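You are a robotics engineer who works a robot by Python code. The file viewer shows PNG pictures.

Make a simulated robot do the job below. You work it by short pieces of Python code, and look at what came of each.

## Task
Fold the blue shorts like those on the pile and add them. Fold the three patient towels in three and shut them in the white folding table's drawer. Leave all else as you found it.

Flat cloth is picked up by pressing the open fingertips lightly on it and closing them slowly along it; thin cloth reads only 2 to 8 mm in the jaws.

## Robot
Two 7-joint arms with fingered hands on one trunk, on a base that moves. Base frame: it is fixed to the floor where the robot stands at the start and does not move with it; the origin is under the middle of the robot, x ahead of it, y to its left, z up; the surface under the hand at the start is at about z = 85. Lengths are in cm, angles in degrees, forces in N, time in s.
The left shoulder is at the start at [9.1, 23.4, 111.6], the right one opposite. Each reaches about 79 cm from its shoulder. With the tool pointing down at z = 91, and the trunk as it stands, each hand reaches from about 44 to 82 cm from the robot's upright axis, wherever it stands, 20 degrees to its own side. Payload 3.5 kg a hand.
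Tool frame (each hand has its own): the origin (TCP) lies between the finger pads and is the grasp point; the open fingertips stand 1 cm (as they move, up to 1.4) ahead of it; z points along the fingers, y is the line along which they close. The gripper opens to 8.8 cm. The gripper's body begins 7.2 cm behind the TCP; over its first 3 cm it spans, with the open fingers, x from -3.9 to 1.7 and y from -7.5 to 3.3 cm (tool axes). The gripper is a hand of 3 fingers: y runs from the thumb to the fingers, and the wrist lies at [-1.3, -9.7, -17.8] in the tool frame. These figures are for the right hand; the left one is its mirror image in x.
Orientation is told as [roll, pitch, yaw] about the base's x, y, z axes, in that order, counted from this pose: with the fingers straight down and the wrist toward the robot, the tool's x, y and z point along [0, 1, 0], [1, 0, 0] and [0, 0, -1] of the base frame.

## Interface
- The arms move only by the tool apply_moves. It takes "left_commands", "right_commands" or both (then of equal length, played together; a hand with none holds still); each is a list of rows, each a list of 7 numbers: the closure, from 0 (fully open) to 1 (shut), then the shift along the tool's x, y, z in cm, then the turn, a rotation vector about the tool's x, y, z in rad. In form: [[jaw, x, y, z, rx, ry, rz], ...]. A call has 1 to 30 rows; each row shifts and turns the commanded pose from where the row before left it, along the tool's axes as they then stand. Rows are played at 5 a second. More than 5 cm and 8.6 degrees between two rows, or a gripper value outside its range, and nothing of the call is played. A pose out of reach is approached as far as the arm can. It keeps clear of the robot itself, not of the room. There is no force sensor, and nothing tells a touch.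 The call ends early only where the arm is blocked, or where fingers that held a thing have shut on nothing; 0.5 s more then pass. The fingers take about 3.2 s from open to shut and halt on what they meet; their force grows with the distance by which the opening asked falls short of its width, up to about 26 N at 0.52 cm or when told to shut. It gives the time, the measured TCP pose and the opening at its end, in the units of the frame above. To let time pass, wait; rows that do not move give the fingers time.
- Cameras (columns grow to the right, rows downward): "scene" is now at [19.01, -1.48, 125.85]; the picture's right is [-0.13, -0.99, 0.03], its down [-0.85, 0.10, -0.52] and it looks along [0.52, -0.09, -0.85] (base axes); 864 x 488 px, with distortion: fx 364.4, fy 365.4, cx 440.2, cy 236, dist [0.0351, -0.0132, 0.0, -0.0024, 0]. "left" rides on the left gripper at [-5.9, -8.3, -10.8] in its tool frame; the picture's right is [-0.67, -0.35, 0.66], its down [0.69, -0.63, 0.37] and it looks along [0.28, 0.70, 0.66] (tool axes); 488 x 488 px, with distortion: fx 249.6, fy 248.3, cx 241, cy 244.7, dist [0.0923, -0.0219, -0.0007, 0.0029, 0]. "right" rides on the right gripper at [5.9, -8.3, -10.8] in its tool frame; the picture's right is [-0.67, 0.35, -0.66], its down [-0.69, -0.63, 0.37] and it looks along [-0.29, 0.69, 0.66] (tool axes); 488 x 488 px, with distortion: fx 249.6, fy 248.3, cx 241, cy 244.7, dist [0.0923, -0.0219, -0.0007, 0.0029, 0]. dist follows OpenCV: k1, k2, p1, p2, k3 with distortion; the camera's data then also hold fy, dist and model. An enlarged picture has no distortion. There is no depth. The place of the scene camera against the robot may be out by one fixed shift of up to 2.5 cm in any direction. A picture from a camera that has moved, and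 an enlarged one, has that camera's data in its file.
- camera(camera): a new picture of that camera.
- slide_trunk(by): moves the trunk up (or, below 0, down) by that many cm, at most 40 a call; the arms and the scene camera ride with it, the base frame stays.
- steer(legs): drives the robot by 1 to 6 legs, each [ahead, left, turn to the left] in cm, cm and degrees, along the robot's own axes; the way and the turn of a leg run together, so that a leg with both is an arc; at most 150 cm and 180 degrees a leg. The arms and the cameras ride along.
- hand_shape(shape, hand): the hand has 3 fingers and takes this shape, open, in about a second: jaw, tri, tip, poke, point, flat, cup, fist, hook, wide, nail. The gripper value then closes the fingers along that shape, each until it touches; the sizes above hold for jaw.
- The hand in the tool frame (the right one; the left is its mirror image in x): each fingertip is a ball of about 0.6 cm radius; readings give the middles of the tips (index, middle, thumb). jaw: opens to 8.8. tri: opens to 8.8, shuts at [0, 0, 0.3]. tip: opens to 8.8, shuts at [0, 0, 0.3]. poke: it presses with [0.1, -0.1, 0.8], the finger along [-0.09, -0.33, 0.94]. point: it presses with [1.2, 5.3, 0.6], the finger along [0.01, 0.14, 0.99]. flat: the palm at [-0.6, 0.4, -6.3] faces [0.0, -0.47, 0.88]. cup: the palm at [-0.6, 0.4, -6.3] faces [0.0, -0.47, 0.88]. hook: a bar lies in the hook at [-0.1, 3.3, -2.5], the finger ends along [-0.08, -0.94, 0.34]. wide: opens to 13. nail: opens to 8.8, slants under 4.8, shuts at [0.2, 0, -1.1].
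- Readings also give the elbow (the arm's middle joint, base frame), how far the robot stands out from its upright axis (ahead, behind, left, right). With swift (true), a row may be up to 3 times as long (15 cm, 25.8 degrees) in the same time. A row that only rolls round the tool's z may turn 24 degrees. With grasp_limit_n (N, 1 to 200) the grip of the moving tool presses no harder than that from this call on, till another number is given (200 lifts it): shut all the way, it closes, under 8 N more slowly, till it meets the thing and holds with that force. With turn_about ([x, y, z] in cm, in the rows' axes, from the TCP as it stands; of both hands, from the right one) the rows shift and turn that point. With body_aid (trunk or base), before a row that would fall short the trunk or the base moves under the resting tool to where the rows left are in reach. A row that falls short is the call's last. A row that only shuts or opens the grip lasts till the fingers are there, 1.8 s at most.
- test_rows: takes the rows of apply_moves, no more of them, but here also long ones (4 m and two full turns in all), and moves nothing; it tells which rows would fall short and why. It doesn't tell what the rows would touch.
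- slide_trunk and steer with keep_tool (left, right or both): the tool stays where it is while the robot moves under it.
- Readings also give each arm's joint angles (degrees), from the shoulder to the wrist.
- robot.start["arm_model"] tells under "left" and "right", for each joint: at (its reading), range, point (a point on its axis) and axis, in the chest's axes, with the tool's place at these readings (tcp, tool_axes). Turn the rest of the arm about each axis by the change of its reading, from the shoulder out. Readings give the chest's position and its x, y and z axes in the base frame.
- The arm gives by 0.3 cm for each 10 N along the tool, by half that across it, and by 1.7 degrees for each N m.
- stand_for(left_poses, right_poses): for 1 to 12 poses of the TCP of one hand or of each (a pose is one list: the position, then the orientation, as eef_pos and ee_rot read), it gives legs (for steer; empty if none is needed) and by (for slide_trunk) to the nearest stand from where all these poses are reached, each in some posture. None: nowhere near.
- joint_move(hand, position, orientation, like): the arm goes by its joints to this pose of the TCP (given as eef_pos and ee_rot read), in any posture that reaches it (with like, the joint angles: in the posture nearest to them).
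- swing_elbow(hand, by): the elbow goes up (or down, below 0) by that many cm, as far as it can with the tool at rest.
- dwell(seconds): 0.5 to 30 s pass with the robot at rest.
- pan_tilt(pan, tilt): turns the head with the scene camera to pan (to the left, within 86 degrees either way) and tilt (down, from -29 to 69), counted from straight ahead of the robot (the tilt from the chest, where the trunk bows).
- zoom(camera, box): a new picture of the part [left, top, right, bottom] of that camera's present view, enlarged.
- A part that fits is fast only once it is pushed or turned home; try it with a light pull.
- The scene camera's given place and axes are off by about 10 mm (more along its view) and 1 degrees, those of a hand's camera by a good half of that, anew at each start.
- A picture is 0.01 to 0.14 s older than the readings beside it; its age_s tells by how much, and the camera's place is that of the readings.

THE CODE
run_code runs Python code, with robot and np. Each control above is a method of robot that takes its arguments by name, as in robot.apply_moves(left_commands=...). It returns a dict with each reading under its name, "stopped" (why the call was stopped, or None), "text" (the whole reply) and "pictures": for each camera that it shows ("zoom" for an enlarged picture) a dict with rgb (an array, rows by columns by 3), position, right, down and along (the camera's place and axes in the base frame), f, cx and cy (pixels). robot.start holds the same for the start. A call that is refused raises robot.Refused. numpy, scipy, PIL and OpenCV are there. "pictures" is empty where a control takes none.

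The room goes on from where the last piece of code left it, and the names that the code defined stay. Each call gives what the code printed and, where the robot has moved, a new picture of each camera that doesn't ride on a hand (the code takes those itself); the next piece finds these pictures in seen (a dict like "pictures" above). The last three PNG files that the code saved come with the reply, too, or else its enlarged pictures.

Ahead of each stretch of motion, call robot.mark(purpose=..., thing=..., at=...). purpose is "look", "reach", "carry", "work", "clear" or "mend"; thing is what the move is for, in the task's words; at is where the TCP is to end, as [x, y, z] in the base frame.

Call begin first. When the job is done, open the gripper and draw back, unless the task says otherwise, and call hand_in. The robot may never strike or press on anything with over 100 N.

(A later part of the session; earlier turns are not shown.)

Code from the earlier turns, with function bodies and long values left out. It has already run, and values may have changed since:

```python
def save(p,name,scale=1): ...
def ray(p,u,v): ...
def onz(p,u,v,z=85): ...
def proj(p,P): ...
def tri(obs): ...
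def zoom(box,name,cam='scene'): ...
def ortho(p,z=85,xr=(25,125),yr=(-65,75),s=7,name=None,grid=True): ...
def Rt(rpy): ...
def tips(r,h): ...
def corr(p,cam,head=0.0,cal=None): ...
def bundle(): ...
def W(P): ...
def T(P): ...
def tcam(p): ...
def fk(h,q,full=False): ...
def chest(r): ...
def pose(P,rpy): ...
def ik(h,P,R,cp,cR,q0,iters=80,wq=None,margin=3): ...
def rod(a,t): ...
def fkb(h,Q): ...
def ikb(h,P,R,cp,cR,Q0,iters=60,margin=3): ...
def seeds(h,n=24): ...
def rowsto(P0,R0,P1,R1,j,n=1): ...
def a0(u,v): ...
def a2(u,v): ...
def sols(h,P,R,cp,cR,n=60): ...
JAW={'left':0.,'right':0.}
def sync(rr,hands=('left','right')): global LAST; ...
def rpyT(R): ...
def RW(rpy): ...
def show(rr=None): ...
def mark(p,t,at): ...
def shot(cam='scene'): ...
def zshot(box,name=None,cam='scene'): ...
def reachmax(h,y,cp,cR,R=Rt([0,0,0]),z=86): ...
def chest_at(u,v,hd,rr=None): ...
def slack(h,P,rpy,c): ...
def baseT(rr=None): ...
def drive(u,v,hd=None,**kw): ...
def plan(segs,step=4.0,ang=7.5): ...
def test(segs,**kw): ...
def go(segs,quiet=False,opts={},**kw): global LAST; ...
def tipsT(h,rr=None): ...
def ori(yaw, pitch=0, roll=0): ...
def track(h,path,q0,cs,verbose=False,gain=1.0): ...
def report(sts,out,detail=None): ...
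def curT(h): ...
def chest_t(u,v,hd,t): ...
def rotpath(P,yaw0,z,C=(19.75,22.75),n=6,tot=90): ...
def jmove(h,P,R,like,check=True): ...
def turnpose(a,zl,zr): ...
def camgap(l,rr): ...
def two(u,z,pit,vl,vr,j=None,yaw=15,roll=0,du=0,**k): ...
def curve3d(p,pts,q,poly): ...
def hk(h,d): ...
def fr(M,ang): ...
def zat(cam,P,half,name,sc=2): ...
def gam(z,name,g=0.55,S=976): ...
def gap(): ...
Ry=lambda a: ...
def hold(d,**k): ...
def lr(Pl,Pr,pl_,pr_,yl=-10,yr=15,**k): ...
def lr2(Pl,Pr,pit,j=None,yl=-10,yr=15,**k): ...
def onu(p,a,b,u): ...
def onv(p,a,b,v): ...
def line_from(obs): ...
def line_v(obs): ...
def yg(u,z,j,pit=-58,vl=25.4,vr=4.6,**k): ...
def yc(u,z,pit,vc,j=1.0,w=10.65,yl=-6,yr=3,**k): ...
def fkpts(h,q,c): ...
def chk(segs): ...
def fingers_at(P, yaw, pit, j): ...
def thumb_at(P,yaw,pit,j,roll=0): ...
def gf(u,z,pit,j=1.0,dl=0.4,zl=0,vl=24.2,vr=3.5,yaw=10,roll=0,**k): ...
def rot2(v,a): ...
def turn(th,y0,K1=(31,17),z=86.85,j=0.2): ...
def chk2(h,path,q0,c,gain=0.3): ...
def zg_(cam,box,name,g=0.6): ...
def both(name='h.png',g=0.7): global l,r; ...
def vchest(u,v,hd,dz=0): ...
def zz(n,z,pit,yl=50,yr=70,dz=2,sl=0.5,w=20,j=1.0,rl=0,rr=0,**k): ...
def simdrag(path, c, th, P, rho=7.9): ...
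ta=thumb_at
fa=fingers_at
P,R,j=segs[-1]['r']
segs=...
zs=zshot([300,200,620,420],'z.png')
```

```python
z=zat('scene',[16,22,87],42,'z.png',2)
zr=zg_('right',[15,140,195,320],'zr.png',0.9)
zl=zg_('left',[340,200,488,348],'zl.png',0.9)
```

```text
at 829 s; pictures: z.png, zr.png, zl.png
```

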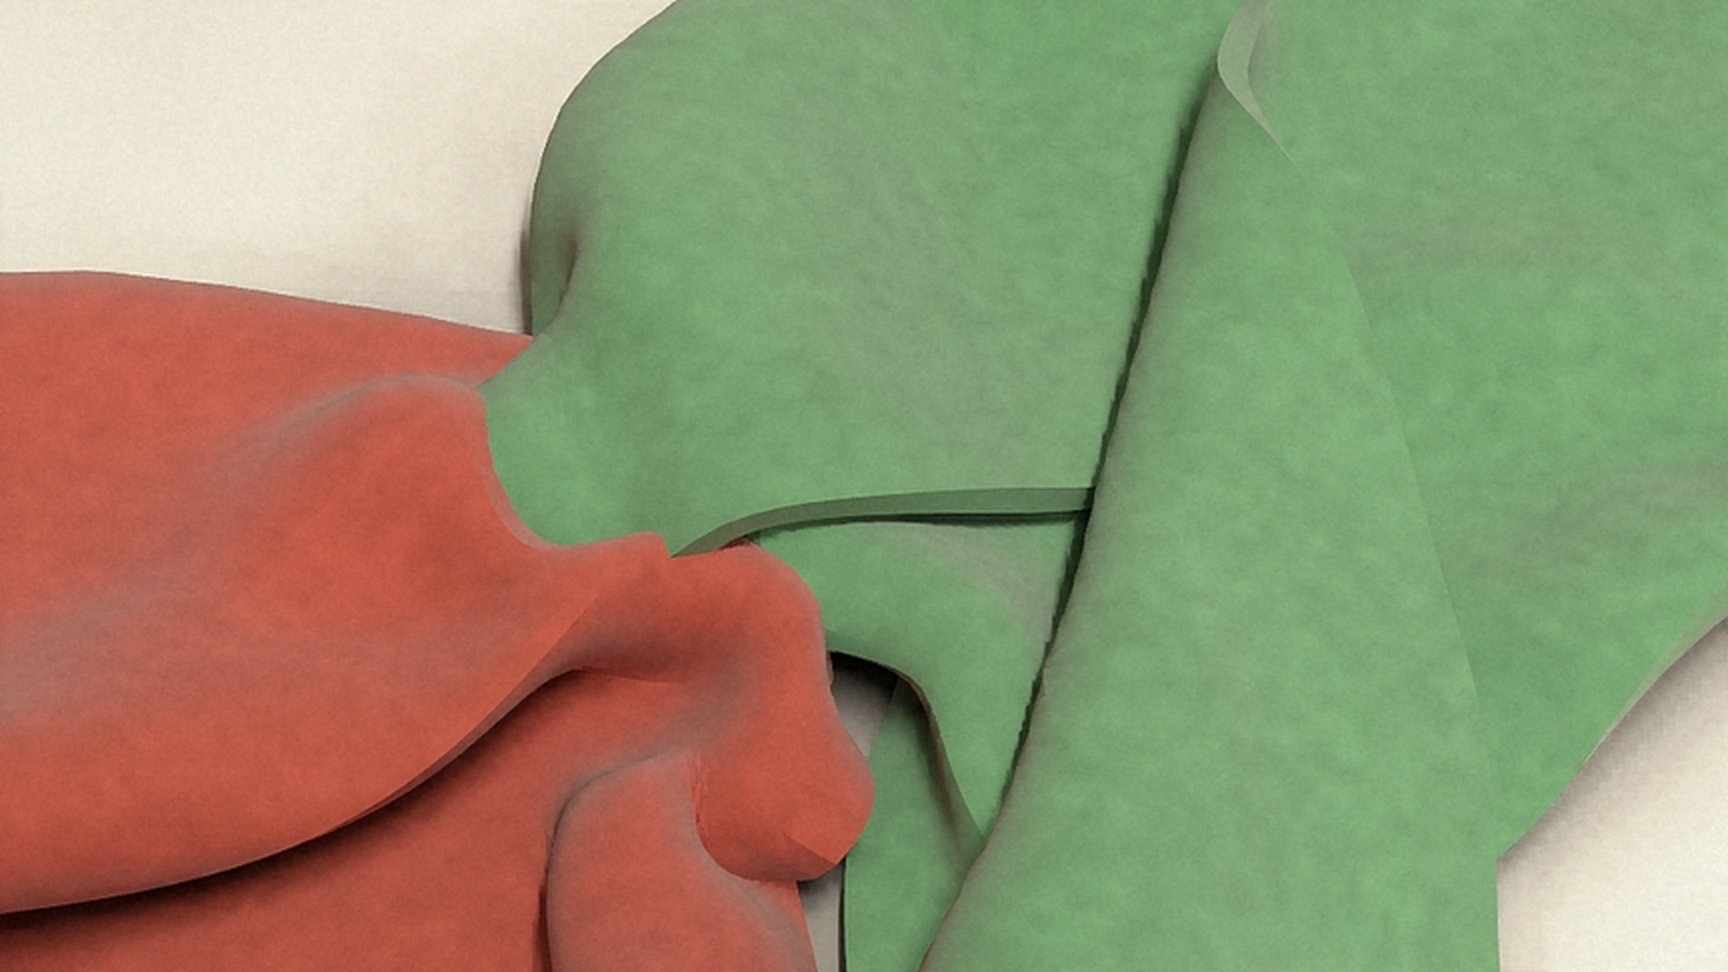

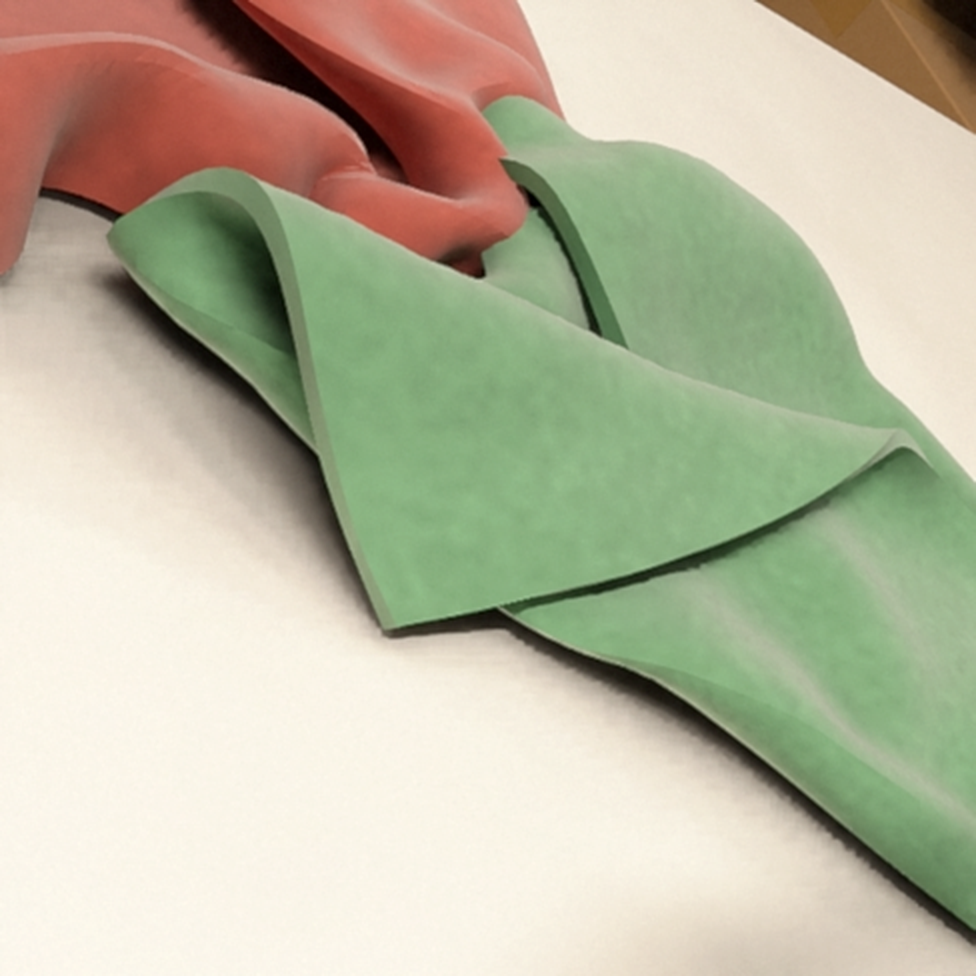

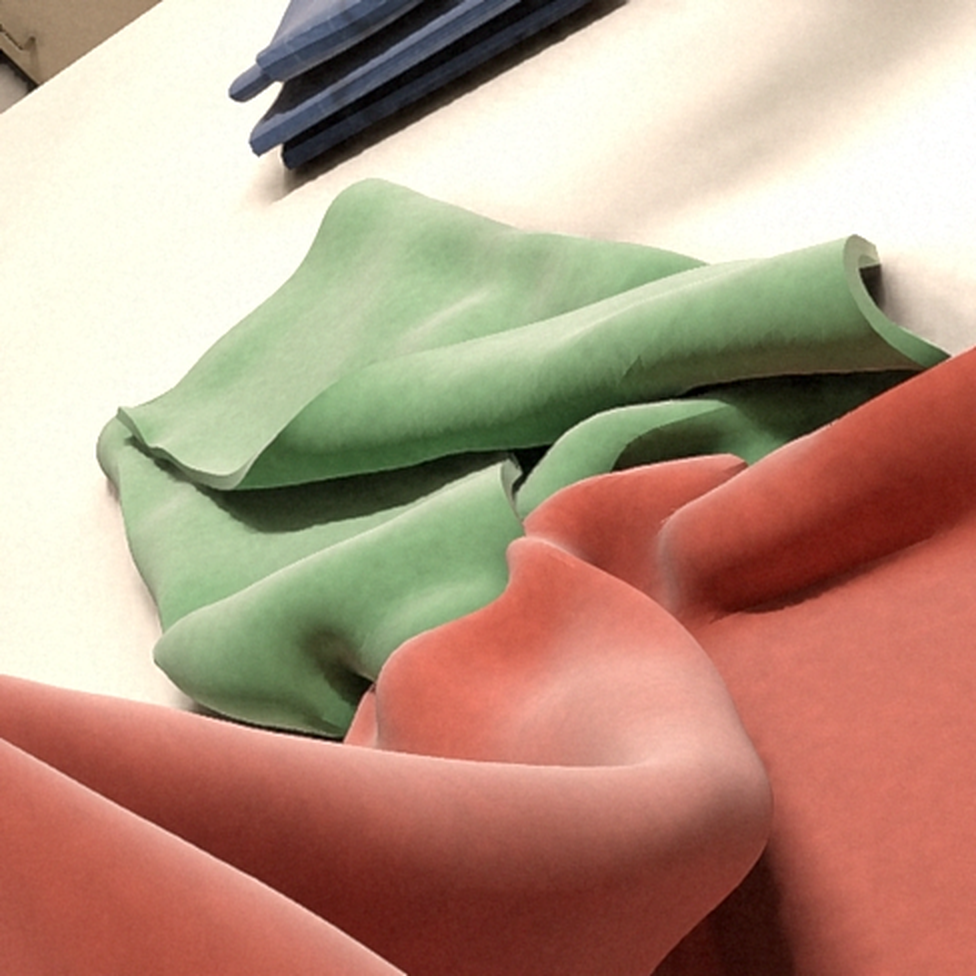

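```python
z=zat('scene',[11,18,87],42,'z.png',2)
```

```text
at 829 s; pictures: z.png
```

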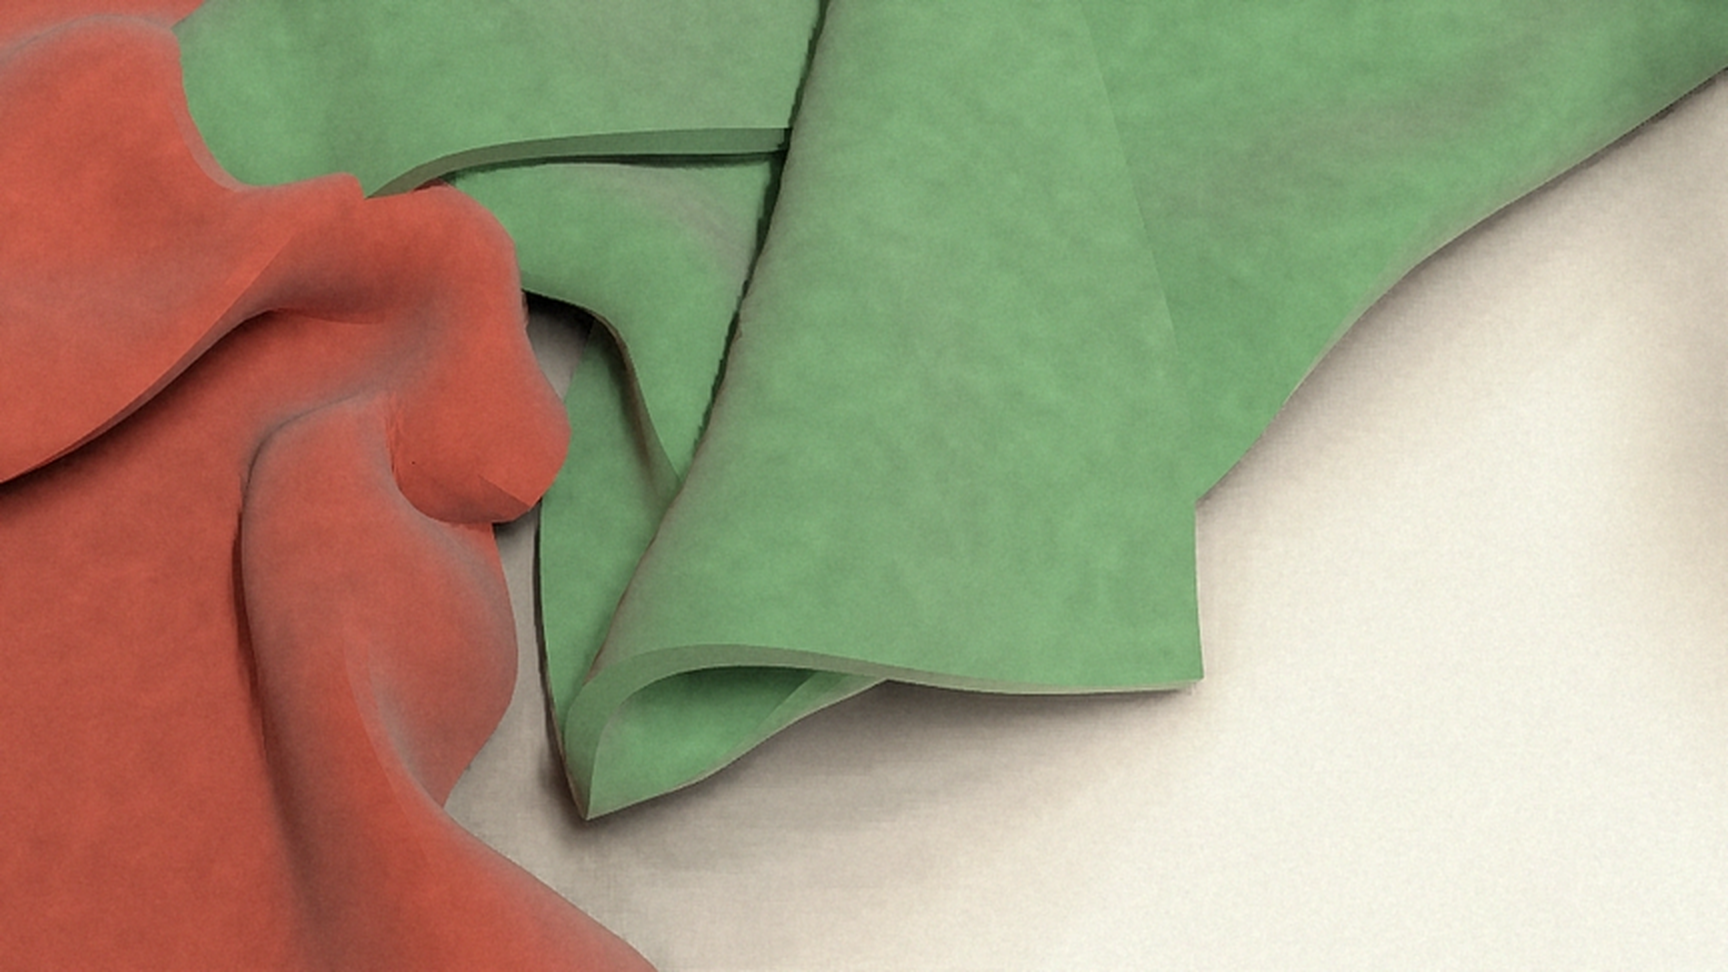

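```python
poly=np.array([(385,628),(350,540),(320,460),(300,340),(280,230),(245,185),(200,178),(150,200),(108,235)])/2
pts=np.array([(1200,683),(1050,690),(950,682),(880,672),(800,660),(720,655),(630,672),(585,730),(587,818)])/2
print(np.round(curve3d(z,pts,zr,poly),1))
print(np.round(tri([(z,1196/2,500/2),(zr,498/2,608/2)])[0],1))
```

```text
[[ 9.9 14.1 85.2  0. ]
 [ 9.1 15.9 86.2  0. ]
 [ 8.4 17.  87.5  0. ]
 [ 7.9 17.8 88.5  0. ]
 [ 7.8 18.7 88.7  0. ]
 [ 8.1 19.5 88.3  0. ]
 [ 8.2 20.5 87.8  0. ]
 [ 7.9 21.1 86.9  0. ]
 [ 7.5 21.  85.8  0. ]]
[11.9 14.2 85.6]
at 829 s; pictures: none, as the robot has not moved
```

```python
mark('reach','red patient towel',[7,26,86.6])
rr=drive(-46,17,0,keep_tool='left');JAW['left']=1.0;show()
segs=[dict(r=([5,18,94],ori(45,-8),0.65),n=5),
      dict(r=fa([7.5,27.8,89.5],50,10,0.7),n=4),
      dict(r=fa([7.5,28,85.98],50,10,0.7),n=3),
      dict(r=fa([9.5,35.5,85.98],55,10,0.7),n=5),
      dict(r=fa([9.5,35,90],55,6,0.6),n=2)]
chk(segs)
for s in segs:
    P,R,j=s['r'];print('cam',np.round(P+R@[5.9,-8.3,-10.8],1))
test(segs)
```

```text
t 831.6 stopped None
left T [  5.29  47.86 106.93] [ -0.2  -42.   -51.89] open 0.0 q [ 97 108 -95 108   4  39  72] err [0. 0. 0.] elb [-33.38  69.32 120.  ]
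right T [-1.04  4.5  95.92] [ -0.1  -25.2   35.21] open 3.94 q [ 47  73 -36 143  53 -62  70] err [0. 0. 0.] elb [-23.77 -32.8  104.4 ]
base T [-46.11  16.96] 0.1 chest [5.64, 31.77, 110.56] 11.2 trunk [-18.5, 27.0] out [54.0, 25.0, 59.0, 56.0] head [2.1, 30.0]
r [-1.   4.5 95.9] e0.0 m1 elb [-24. -33. 104.] wr [-14.  -6. 108.]
r [ 5 18 94] e0.0 m6 elb [-10. -18. 105.] wr [ -3.   9. 110.]
r [ 6.3 26.4 90.1] e0.0 m41 elb [ -7.  -6. 107.] wr [  3.  21. 109.]
r [ 6.3 26.6 86.6] e0.0 m43 elb [ -8.  -6. 105.] wr [  3.  21. 106.]
r [ 8.4 34.  86.6] e0.0 m27 elb [ -9.   3. 106.] wr [  6.  28. 106.]
r [ 8.2 33.1 90.5] e0.0 m29 elb [ -8.   0. 107.] wr [  5.  26. 109.]
cam [ -6.   15.3 103.5]
cam [ -2.3  25.4 102.2]
cam [-2.3 25.6 98.7]
cam [-0.  32.2 98.7]
cam [ -0.7  30.6 102.1]
19 rows: every row is in reach
at 832 s; pictures: scene
```

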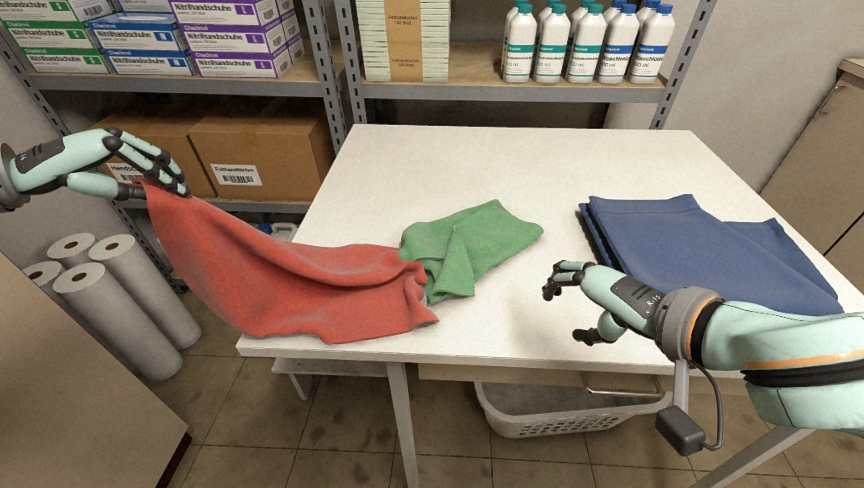

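```python
segs[0]['l']=([13,49.5,109.5],ori(-45,-43),1.0)
segs[3]['r']=fa([9.5,34.5,85.98],55,10,0.7);segs[4]['r']=fa([9,33.5,90],52,6,0.6)
segs.append(dict(r=([5.5,19,94],ori(30,-30),0.45),n=6))
if test(segs):
    mark('work','red patient towel',segs[3]['r'][0]);go(segs)
zs=zshot([300,170,580,370],'z.png');ortho(zs,86,(0,45),(-10,45),18,'o.png');both()
```

```text
25 rows: every row is in reach
t 838.6 stopped None
left T [ 12.82  49.51 109.64] [  0.4  -43.2  -45.29] open 0.0 q [ 99  99 -93  95   2  35  80] err [-0.18  0.01  0.14] elb [-28.45  68.2  119.8 ]
right T [ 5.42 19.01 94.07] [ -0.2  -30.2   30.11] open 4.71 q [ 66  40 -56 124  36 -81  86] err [-0.08  0.01  0.07] elb [-12.57 -18.74  98.7 ]
base T [-46.08  16.96] 0.1 chest [5.68, 31.83, 110.56] 11.2 trunk [-18.5, 27.0] out [61.0, 25.0, 58.0, 42.0] head [2.1, 30.0]
at 839 s; pictures: scene, z.png, o.png, h.png
```

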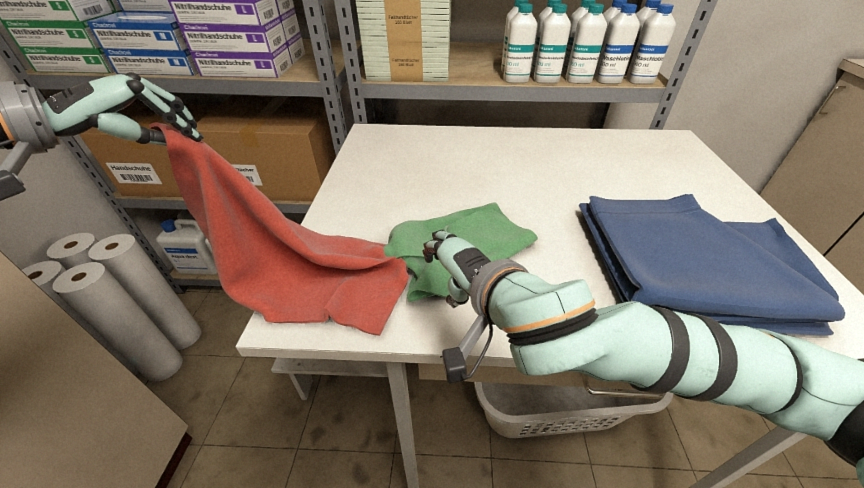

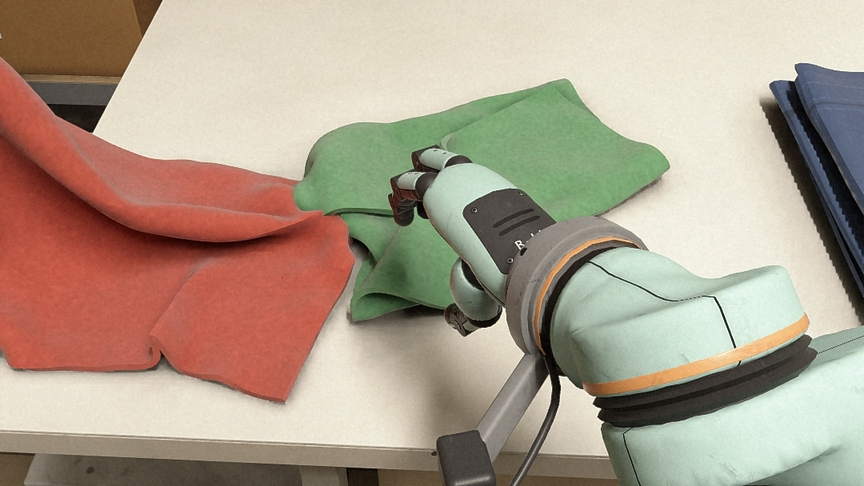

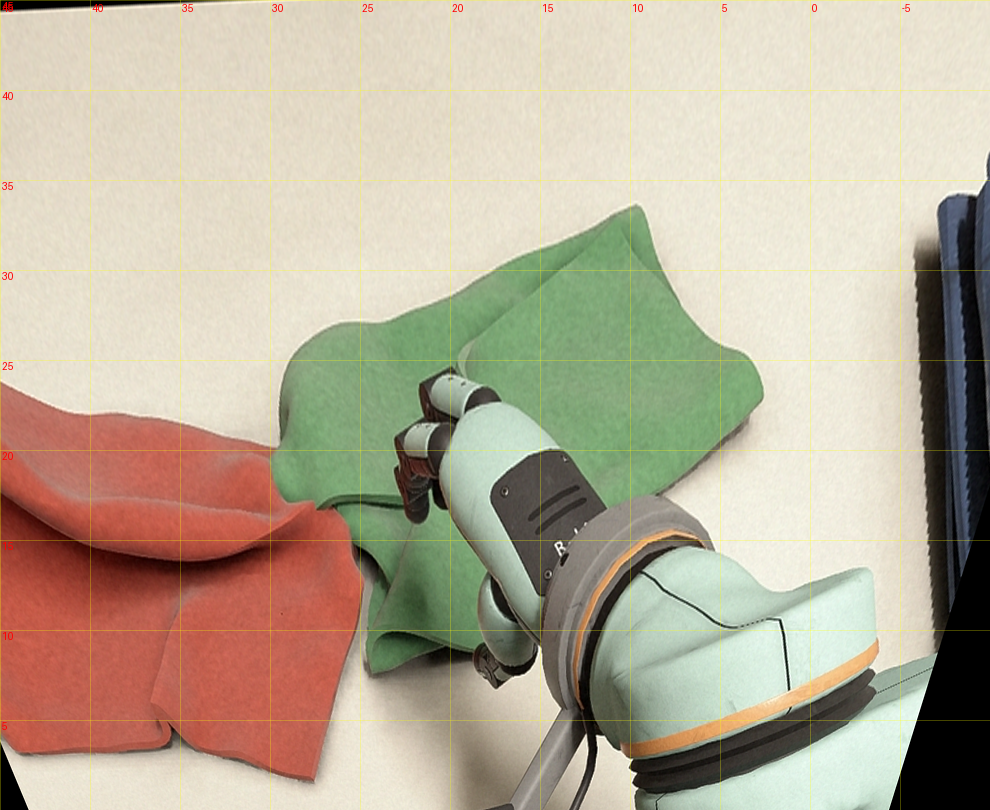

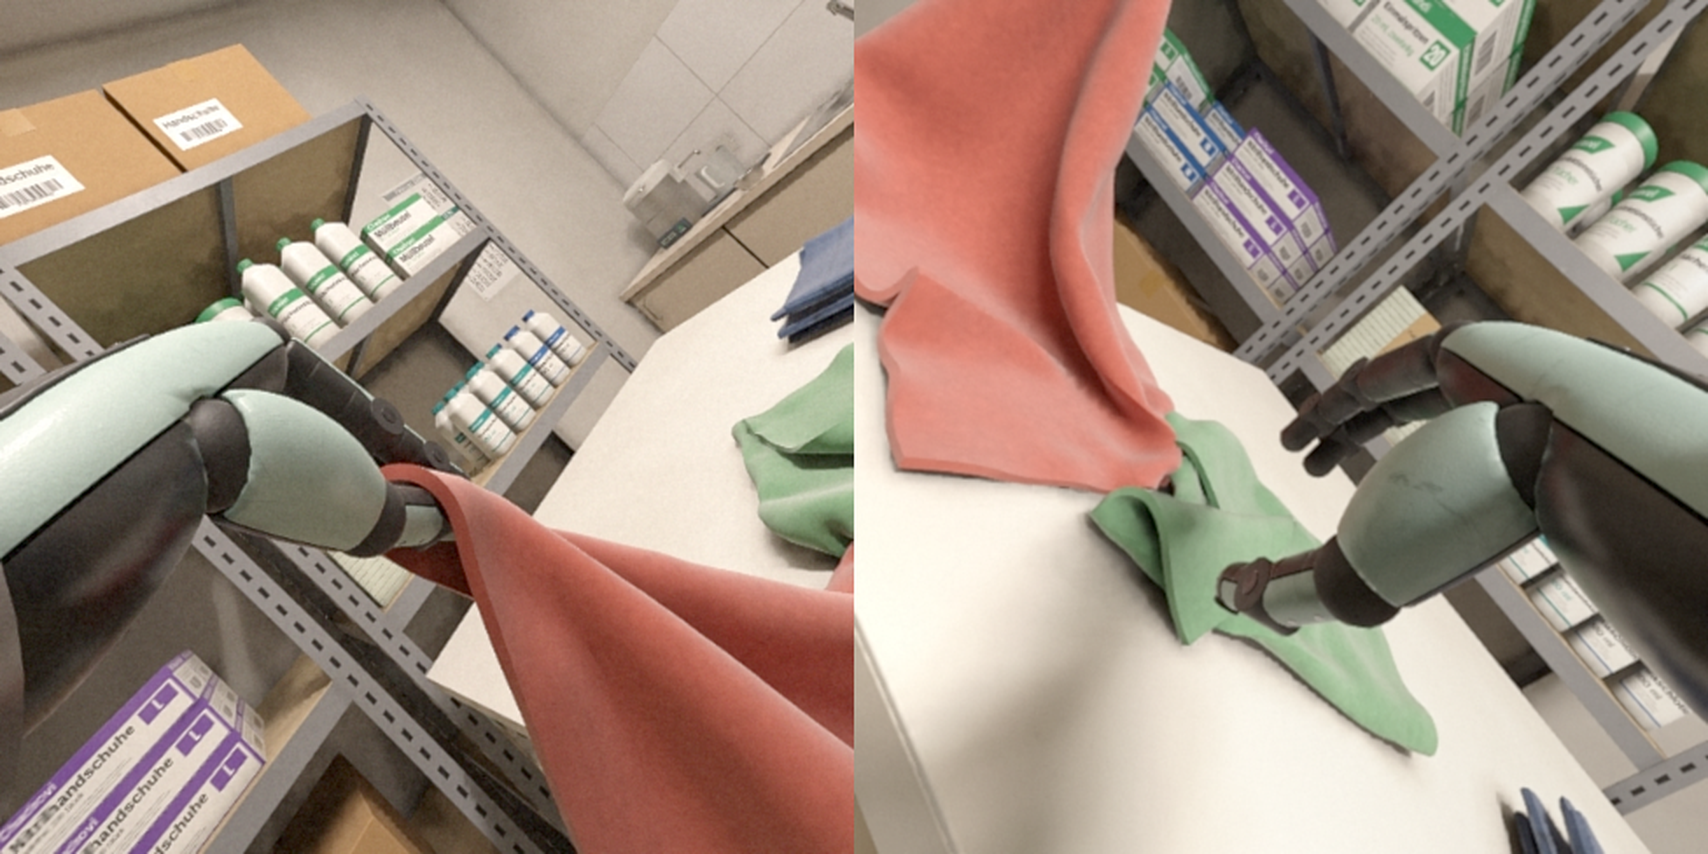

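```python
z=zat('scene',[10,21,87],42,'z.png',2)
zr=zg_('right',[110,250,240,380],'zr.png',0.9)
```

```text
at 839 s; pictures: z.png, zr.png
```

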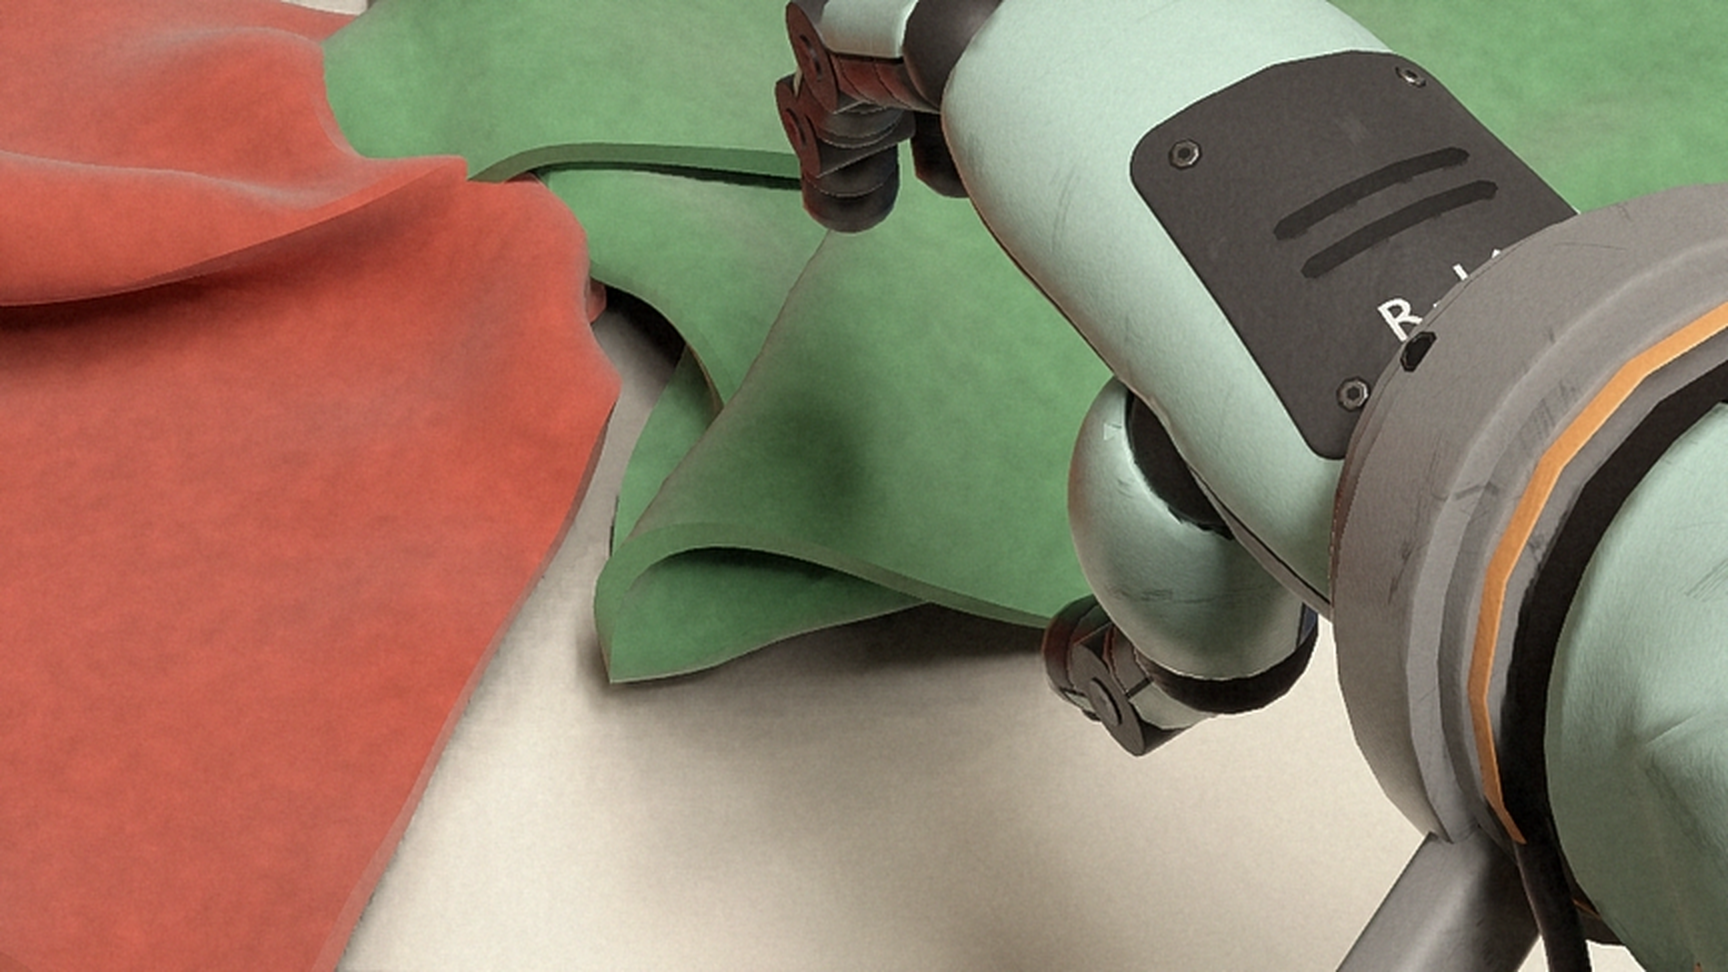

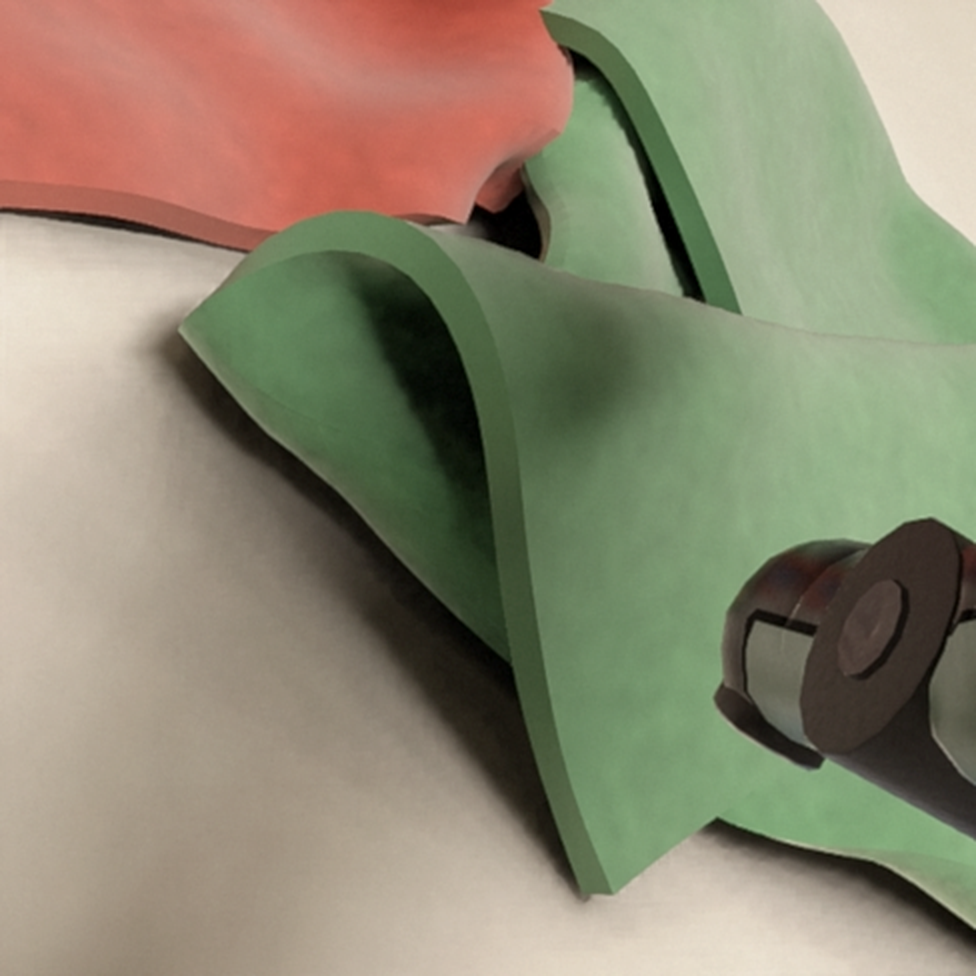

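```python
poly=np.array([(598,890),(550,750),(520,620),(505,480),(490,370),(455,290),(400,243),(340,230),(270,255),(180,328)])/2
pts=np.array([(1040,622),(950,598),(880,572),(800,548),(740,536),(690,535),(640,555),(610,600)])/2
print(np.round(curve3d(z,pts,zr,poly),1))
print(np.round(tri([(z,612/2,683/2),(zr,180/2,330/2)])[0],1), np.round(onz(zr,590/2,892/2,85.1),1))
```

```text
[[ 8.2 18.7 86.8  0. ]
 [ 7.9 19.9 87.5  0. ]
 [ 7.8 20.8 88.1  0. ]
 [ 7.6 21.8 88.8  0. ]
 [ 7.7 22.5 88.8  0. ]
 [ 8.  23.2 88.5  0. ]
 [ 8.1 23.9 87.9  0. ]
 [ 8.6 24.4 86.4  0. ]]
[ 7.7 24.2 85.8] [ 9.6 17.2 85.1]
at 839 s; pictures: none, as the robot has not moved
```

```python
segs=[dict(r=ta([4.8,21.7,87.6],14,-44,0.45),n=4),
      dict(r=ta([10.3,21.6,87.2],14,-44,0.45),n=4),
      dict(r=ta([12.5,22.8,90.2],20,-40,0.45),n=3),
      dict(r=ta([14.5,26,91.2],28,-34,0.45),n=3),
      dict(r=ta([16,29,90.8],34,-28,0.45),n=3),
      dict(r=ta([17,27.5,94],34,-26,0.5),n=2),
      dict(r=ta([22,12,94],22,-26,0.6),n=4)]
chk(segs)
if test(segs):
    mark('work','green patient towel',segs[4]['r'][0]);go(segs)
zs=zshot([300,170,580,370],'z.png');ortho(zs,86,(0,45),(-10,45),18,'o.png');both()
```

```text
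r [ 5.5 19.  94. ] e0.0 m21 elb [-13. -19.  99.] wr [ -9.   9. 105.]
r [ 6.8 22.2 89.9] e0.0 m22 elb [-15. -12.  91.] wr [-12.  16.  96.]
r [12.3 22.1 89.5] e0.0 m35 elb [-13. -12.  94.] wr [-6. 16. 96.]
r [14.6 23.6 92.3] e0.0 m43 elb [-11. -12.  98.] wr [ -3.  16. 100.]
r [16.6 27.1 93.1] e0.0 m48 elb [ -9.  -9. 102.] wr [  1.  18. 102.]
r [18.2 30.5 92.4] e0.0 m44 elb [ -8.  -6. 105.] wr [  5.  20. 104.]
r [19.1 28.9 95.4] e0.0 m45 elb [ -7.  -7. 108.] wr [  6.  19. 107.]
r [23.9 12.8 95.2] e0.0 m51 elb [ -9. -17. 108.] wr [  9.   5. 107.]
24 rows: every row is in reach
t 844.5 stopped None
left T [ 12.83  49.53 109.63] [  0.3  -43.2  -45.19] open 0.0 q [ 99  99 -93  95   3  35  80] err [-0.17  0.03  0.13] elb [-28.57  68.27 119.9 ]
right T [23.83 12.83 95.38] [  0.3  -26.    21.81] open 3.47 q [ 85  44 -67  84  48 -50  71] err [-0.1   0.04  0.14] elb [ -9.27 -17.21 107.8 ]
base T [-46.08  16.96] 0.1 chest [5.7, 31.82, 110.64] 11.2 trunk [-18.5, 27.0] out [74.0, 25.0, 58.0, 41.0] head [2.1, 30.0]
at 844 s; pictures: scene, z.png, o.png, h.png
```

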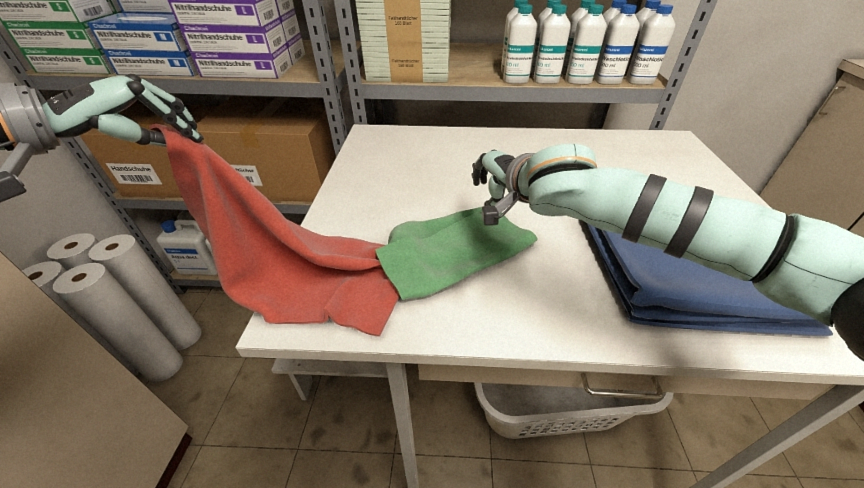

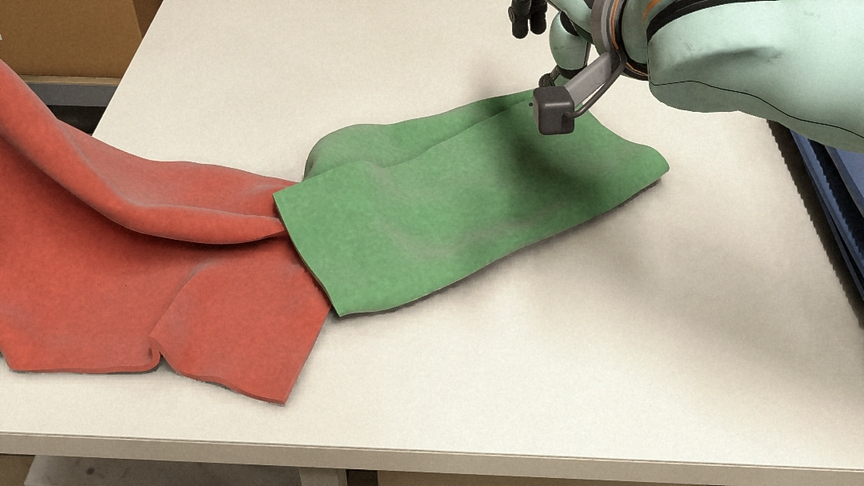

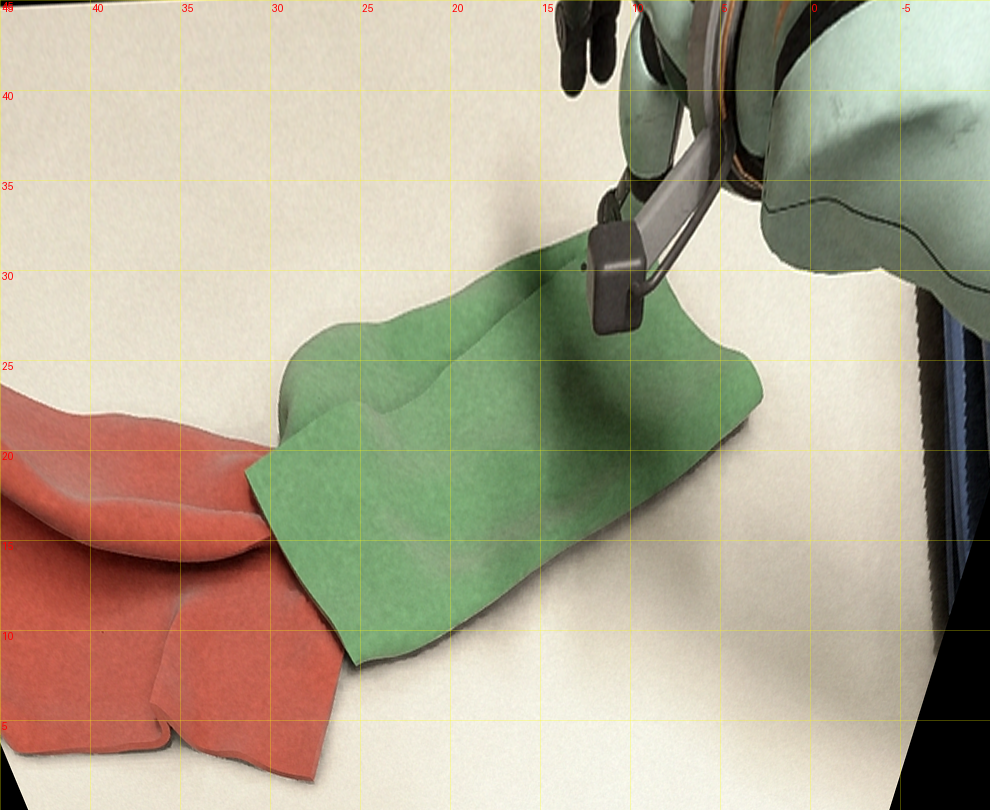

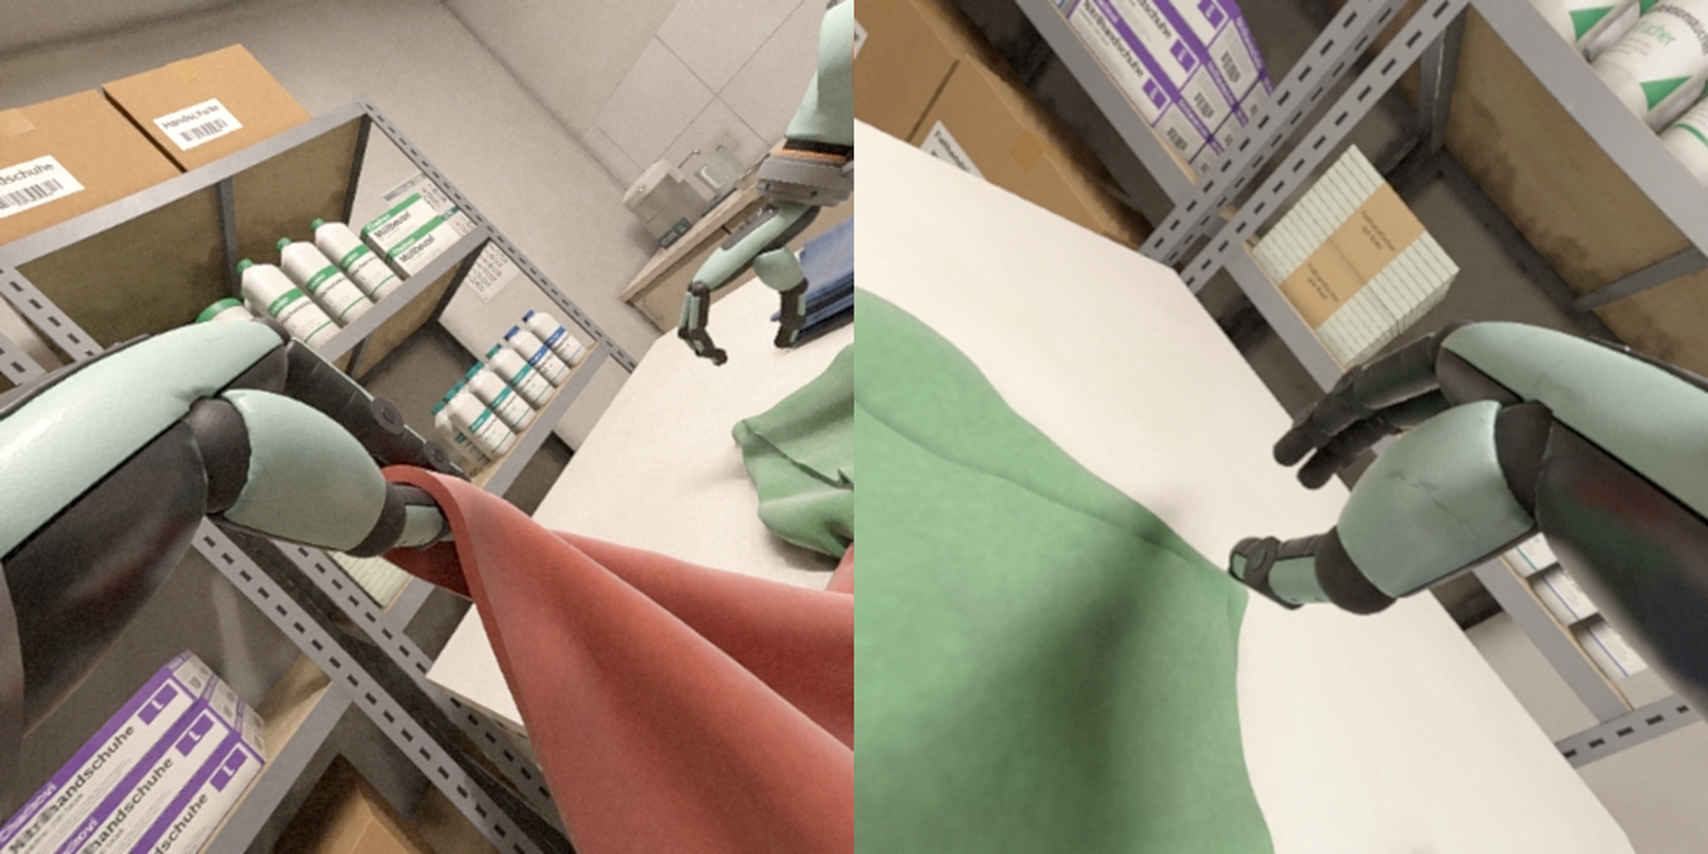

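```python
def simdrag(path,c,th,P,rho=8.5,Kb=(-11,2)):
    c=np.array(c,float);th=np.radians(th);R2=lambda t:np.array([[np.cos(t),-np.sin(t)],[np.sin(t),np.cos(t)]])
    rb=R2(th).T@(np.array(P,float)-c);P=np.array(P,float)
    cor=np.array([[13.5,6],[13.5,-7],[-13.5,-7],[-13.5,7]])
    print('K0',np.round(c+R2(th)@Kb,1))
    for Q in path:
        Q=np.array(Q,float);n=int(np.linalg.norm(Q-P)/0.1)+1;d=(Q-P)/n
        for i in range(n):
            r=R2(th)@rb;w=(r[0]*d[1]-r[1]*d[0])/(rho**2+r@r);th+=w;P=P+d;c=P-R2(th)@rb
        cc=c+cor@R2(th).T
        print(Q,'axis',round(np.degrees(th)),'centre',np.round(c,1),'K',np.round(c+R2(th)@Kb,1),'corners',np.round(cc).astype(int).tolist())
simdrag([(29,11),(32.5,14)],(21,17.5),-58,(25,10))
simdrag([(29,9),(33,10)],(21,17.5),-58,(24,9))
# dragging the near end to the right
simdrag([(13,17),(15,11)],(21,17.5),-58,(13,23))
```

```text
K0 [16.9 27.9]
[29. 11.] axis -45 centre [23.4 17.4] K [17.1 26.6] corners [[37, 12], [28, 3], [9, 22], [19, 32]]
[32.5 14. ] axis -30 centre [25.4 18.7] K [16.9 25.9] corners [[40, 17], [34, 6], [10, 19], [17, 31]]
K0 [16.9 27.9]
[29.  9.] axis -43 centre [23.9 16.4] K [17.2 25.4] corners [[38, 12], [29, 2], [9, 21], [19, 31]]
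[33. 10.] axis -31 centre [26.4 16.2] K [18.  23.5] corners [[41, 14], [34, 3], [11, 17], [18, 29]]
K0 [16.9 27.9]
[13. 17.] axis -40 centre [22.3 14.2] K [15.2 22.8] corners [[37, 10], [28, 0], [7, 18], [16, 28]]
[15. 11.] axis -21 centre [24.7 11.4] K [15.2 17.2] corners [[39, 12], [35, 0], [10, 10], [15, 23]]
at 844 s; pictures: none, as the robot has not moved
```

```python
simdrag([(11.5,19),(13.5,13),(16,9)],(21,17.5),-58,(11.3,25))
segs=[dict(r=ta([12,24,91],30,-25,0.6),n=4),
      dict(l=([10,46,110],ori(-40,-43),1.0),r=ta([11.3,25,86.55],30,-25,0.6),n=4),
      dict(l=([7,39,110],ori(-30,-43),1.0),r=ta([11.5,19,86.55],26,-25,0.6),n=4),
      dict(l=([5,32,110],ori(-22,-43),1.0),r=ta([13.5,13,86.55],22,-25,0.6),n=4),
      dict(l=([5,28,110],ori(-16,-43),1.0),r=ta([16,9,86.55],18,-25,0.6),n=3),
      dict(r=ta([14,6,92],18,-22,0.6),n=3)]
print([round(camgap(s['l'],s['r']),1) for s in segs if 'l' in s]);chk(segs)
test(segs)
```

```text
K0 [16.9 27.9]
[11.5 19. ] axis -42 centre [22.9 14.5] K [16.1 23.3] corners [[37, 10], [28, 0], [8, 18], [18, 29]]
[13.5 13. ] axis -25 centre [25.7 12. ] K [16.6 18.4] corners [[40, 12], [35, 0], [11, 11], [16, 24]]
[16.  9.] axis -12 centre [28.1 10.7] K [17.8 15. ] corners [[43, 14], [40, 1], [13, 7], [16, 20]]
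[np.float64(31.5), np.float64(28.7), np.float64(27.3), np.float64(27.1)]
l [ 13.   49.5 109.5] e0.0 m49 elb [-28.  68. 120.] wr [  0.  64. 116.]
l [ 10  46 110] e0.0 m34 elb [-31.  69. 120.] wr [ -4.  59. 116.]
l [  7  39 110] e0.0 m13 elb [-30.  69. 121.] wr [ -9.  50. 116.]
l [  5  32 110] e0.0 m3 elb [-24.  66. 122.] wr [-12.  40. 116.]
l [  5  28 110] e0.0 m3 elb [-19.  62. 123.] wr [-13.  35. 116.]
r [23.9 12.8 95.2] e0.0 m61 elb [ -9. -17. 108.] wr [  9.   5. 107.]
r [13.8 25.1 92.2] e0.0 m49 elb [ -8. -12. 104.] wr [  0.  16. 104.]
r [13.1 26.1 87.8] e0.0 m50 elb [ -9. -11. 101.] wr [ -0.  17. 100.]
r [13.4 19.9 87.8] e0.0 m44 elb [-10. -15. 101.] wr [ -1.  12. 100.]
r [15.5 13.8 87.8] e0.0 m43 elb [-12. -19. 102.] wr [  1.   7. 100.]
r [18.   9.7 87.8] e0.0 m43 elb [-12. -21. 103.] wr [  3.   3. 100.]
r [16.1  6.7 93.1] e0.0 m37 elb [-13. -24. 107.] wr [  2.   1. 106.]
23 rows: every row is in reach
at 844 s; pictures: scene
```

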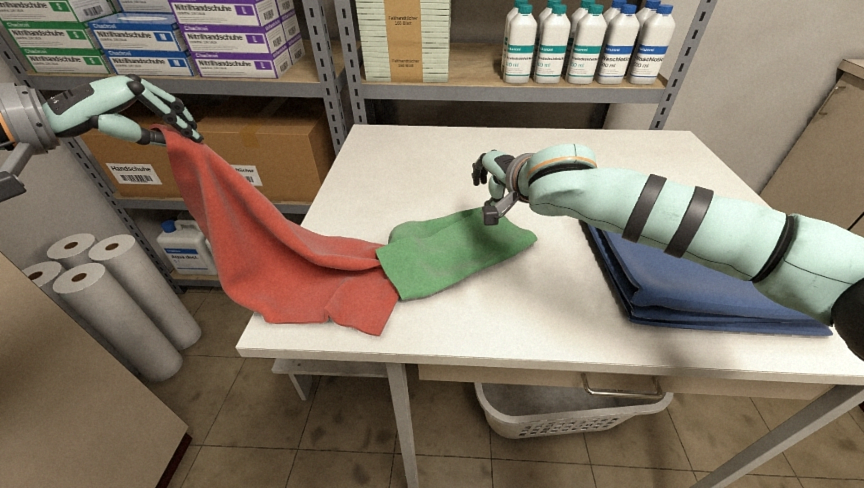

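```python
segs=[dict(r=ta([12,24,91],30,-25,0.6),n=4),
      dict(l=([12,46,111],ori(-38,-43),1.0),r=ta([11.3,25,86.55],30,-25,0.6),n=4),
      dict(l=([10.5,39,112],ori(-28,-43),1.0),r=ta([11.5,19,86.55],26,-25,0.6),n=4),
      dict(l=([9.5,32,113],ori(-18,-43),1.0),r=ta([13.5,13,86.55],22,-25,0.6),n=4)]
if test(segs):
    mark('work','green patient towel',segs[-1]['r'][0]);go(segs)
zs=zshot([300,170,580,370],'z.png');both()
```

```text
17 rows: every row is in reach
t 849.0 stopped None
left T [  9.42  31.99 113.05] [  0.3  -42.8  -18.39] open 0.0 q [ 142   81 -122  131   30  -51  123] err [-0.08 -0.01  0.05] elb [-23.97  61.73 128.9 ]
right T [15.32 13.78 87.82] [  0.2  -24.9   21.91] open 3.66 q [ 73  45 -68 102  33 -62  88] err [-0.13 -0.01  0.07] elb [-11.46 -19.65 102.6 ]
base T [-46.08  16.96] 0.1 chest [5.65, 31.75, 110.58] 11.2 trunk [-18.5, 27.0] out [66.0, 25.0, 52.0, 43.0] head [2.1, 30.0]
at 850 s; pictures: scene, z.png, h.png
```

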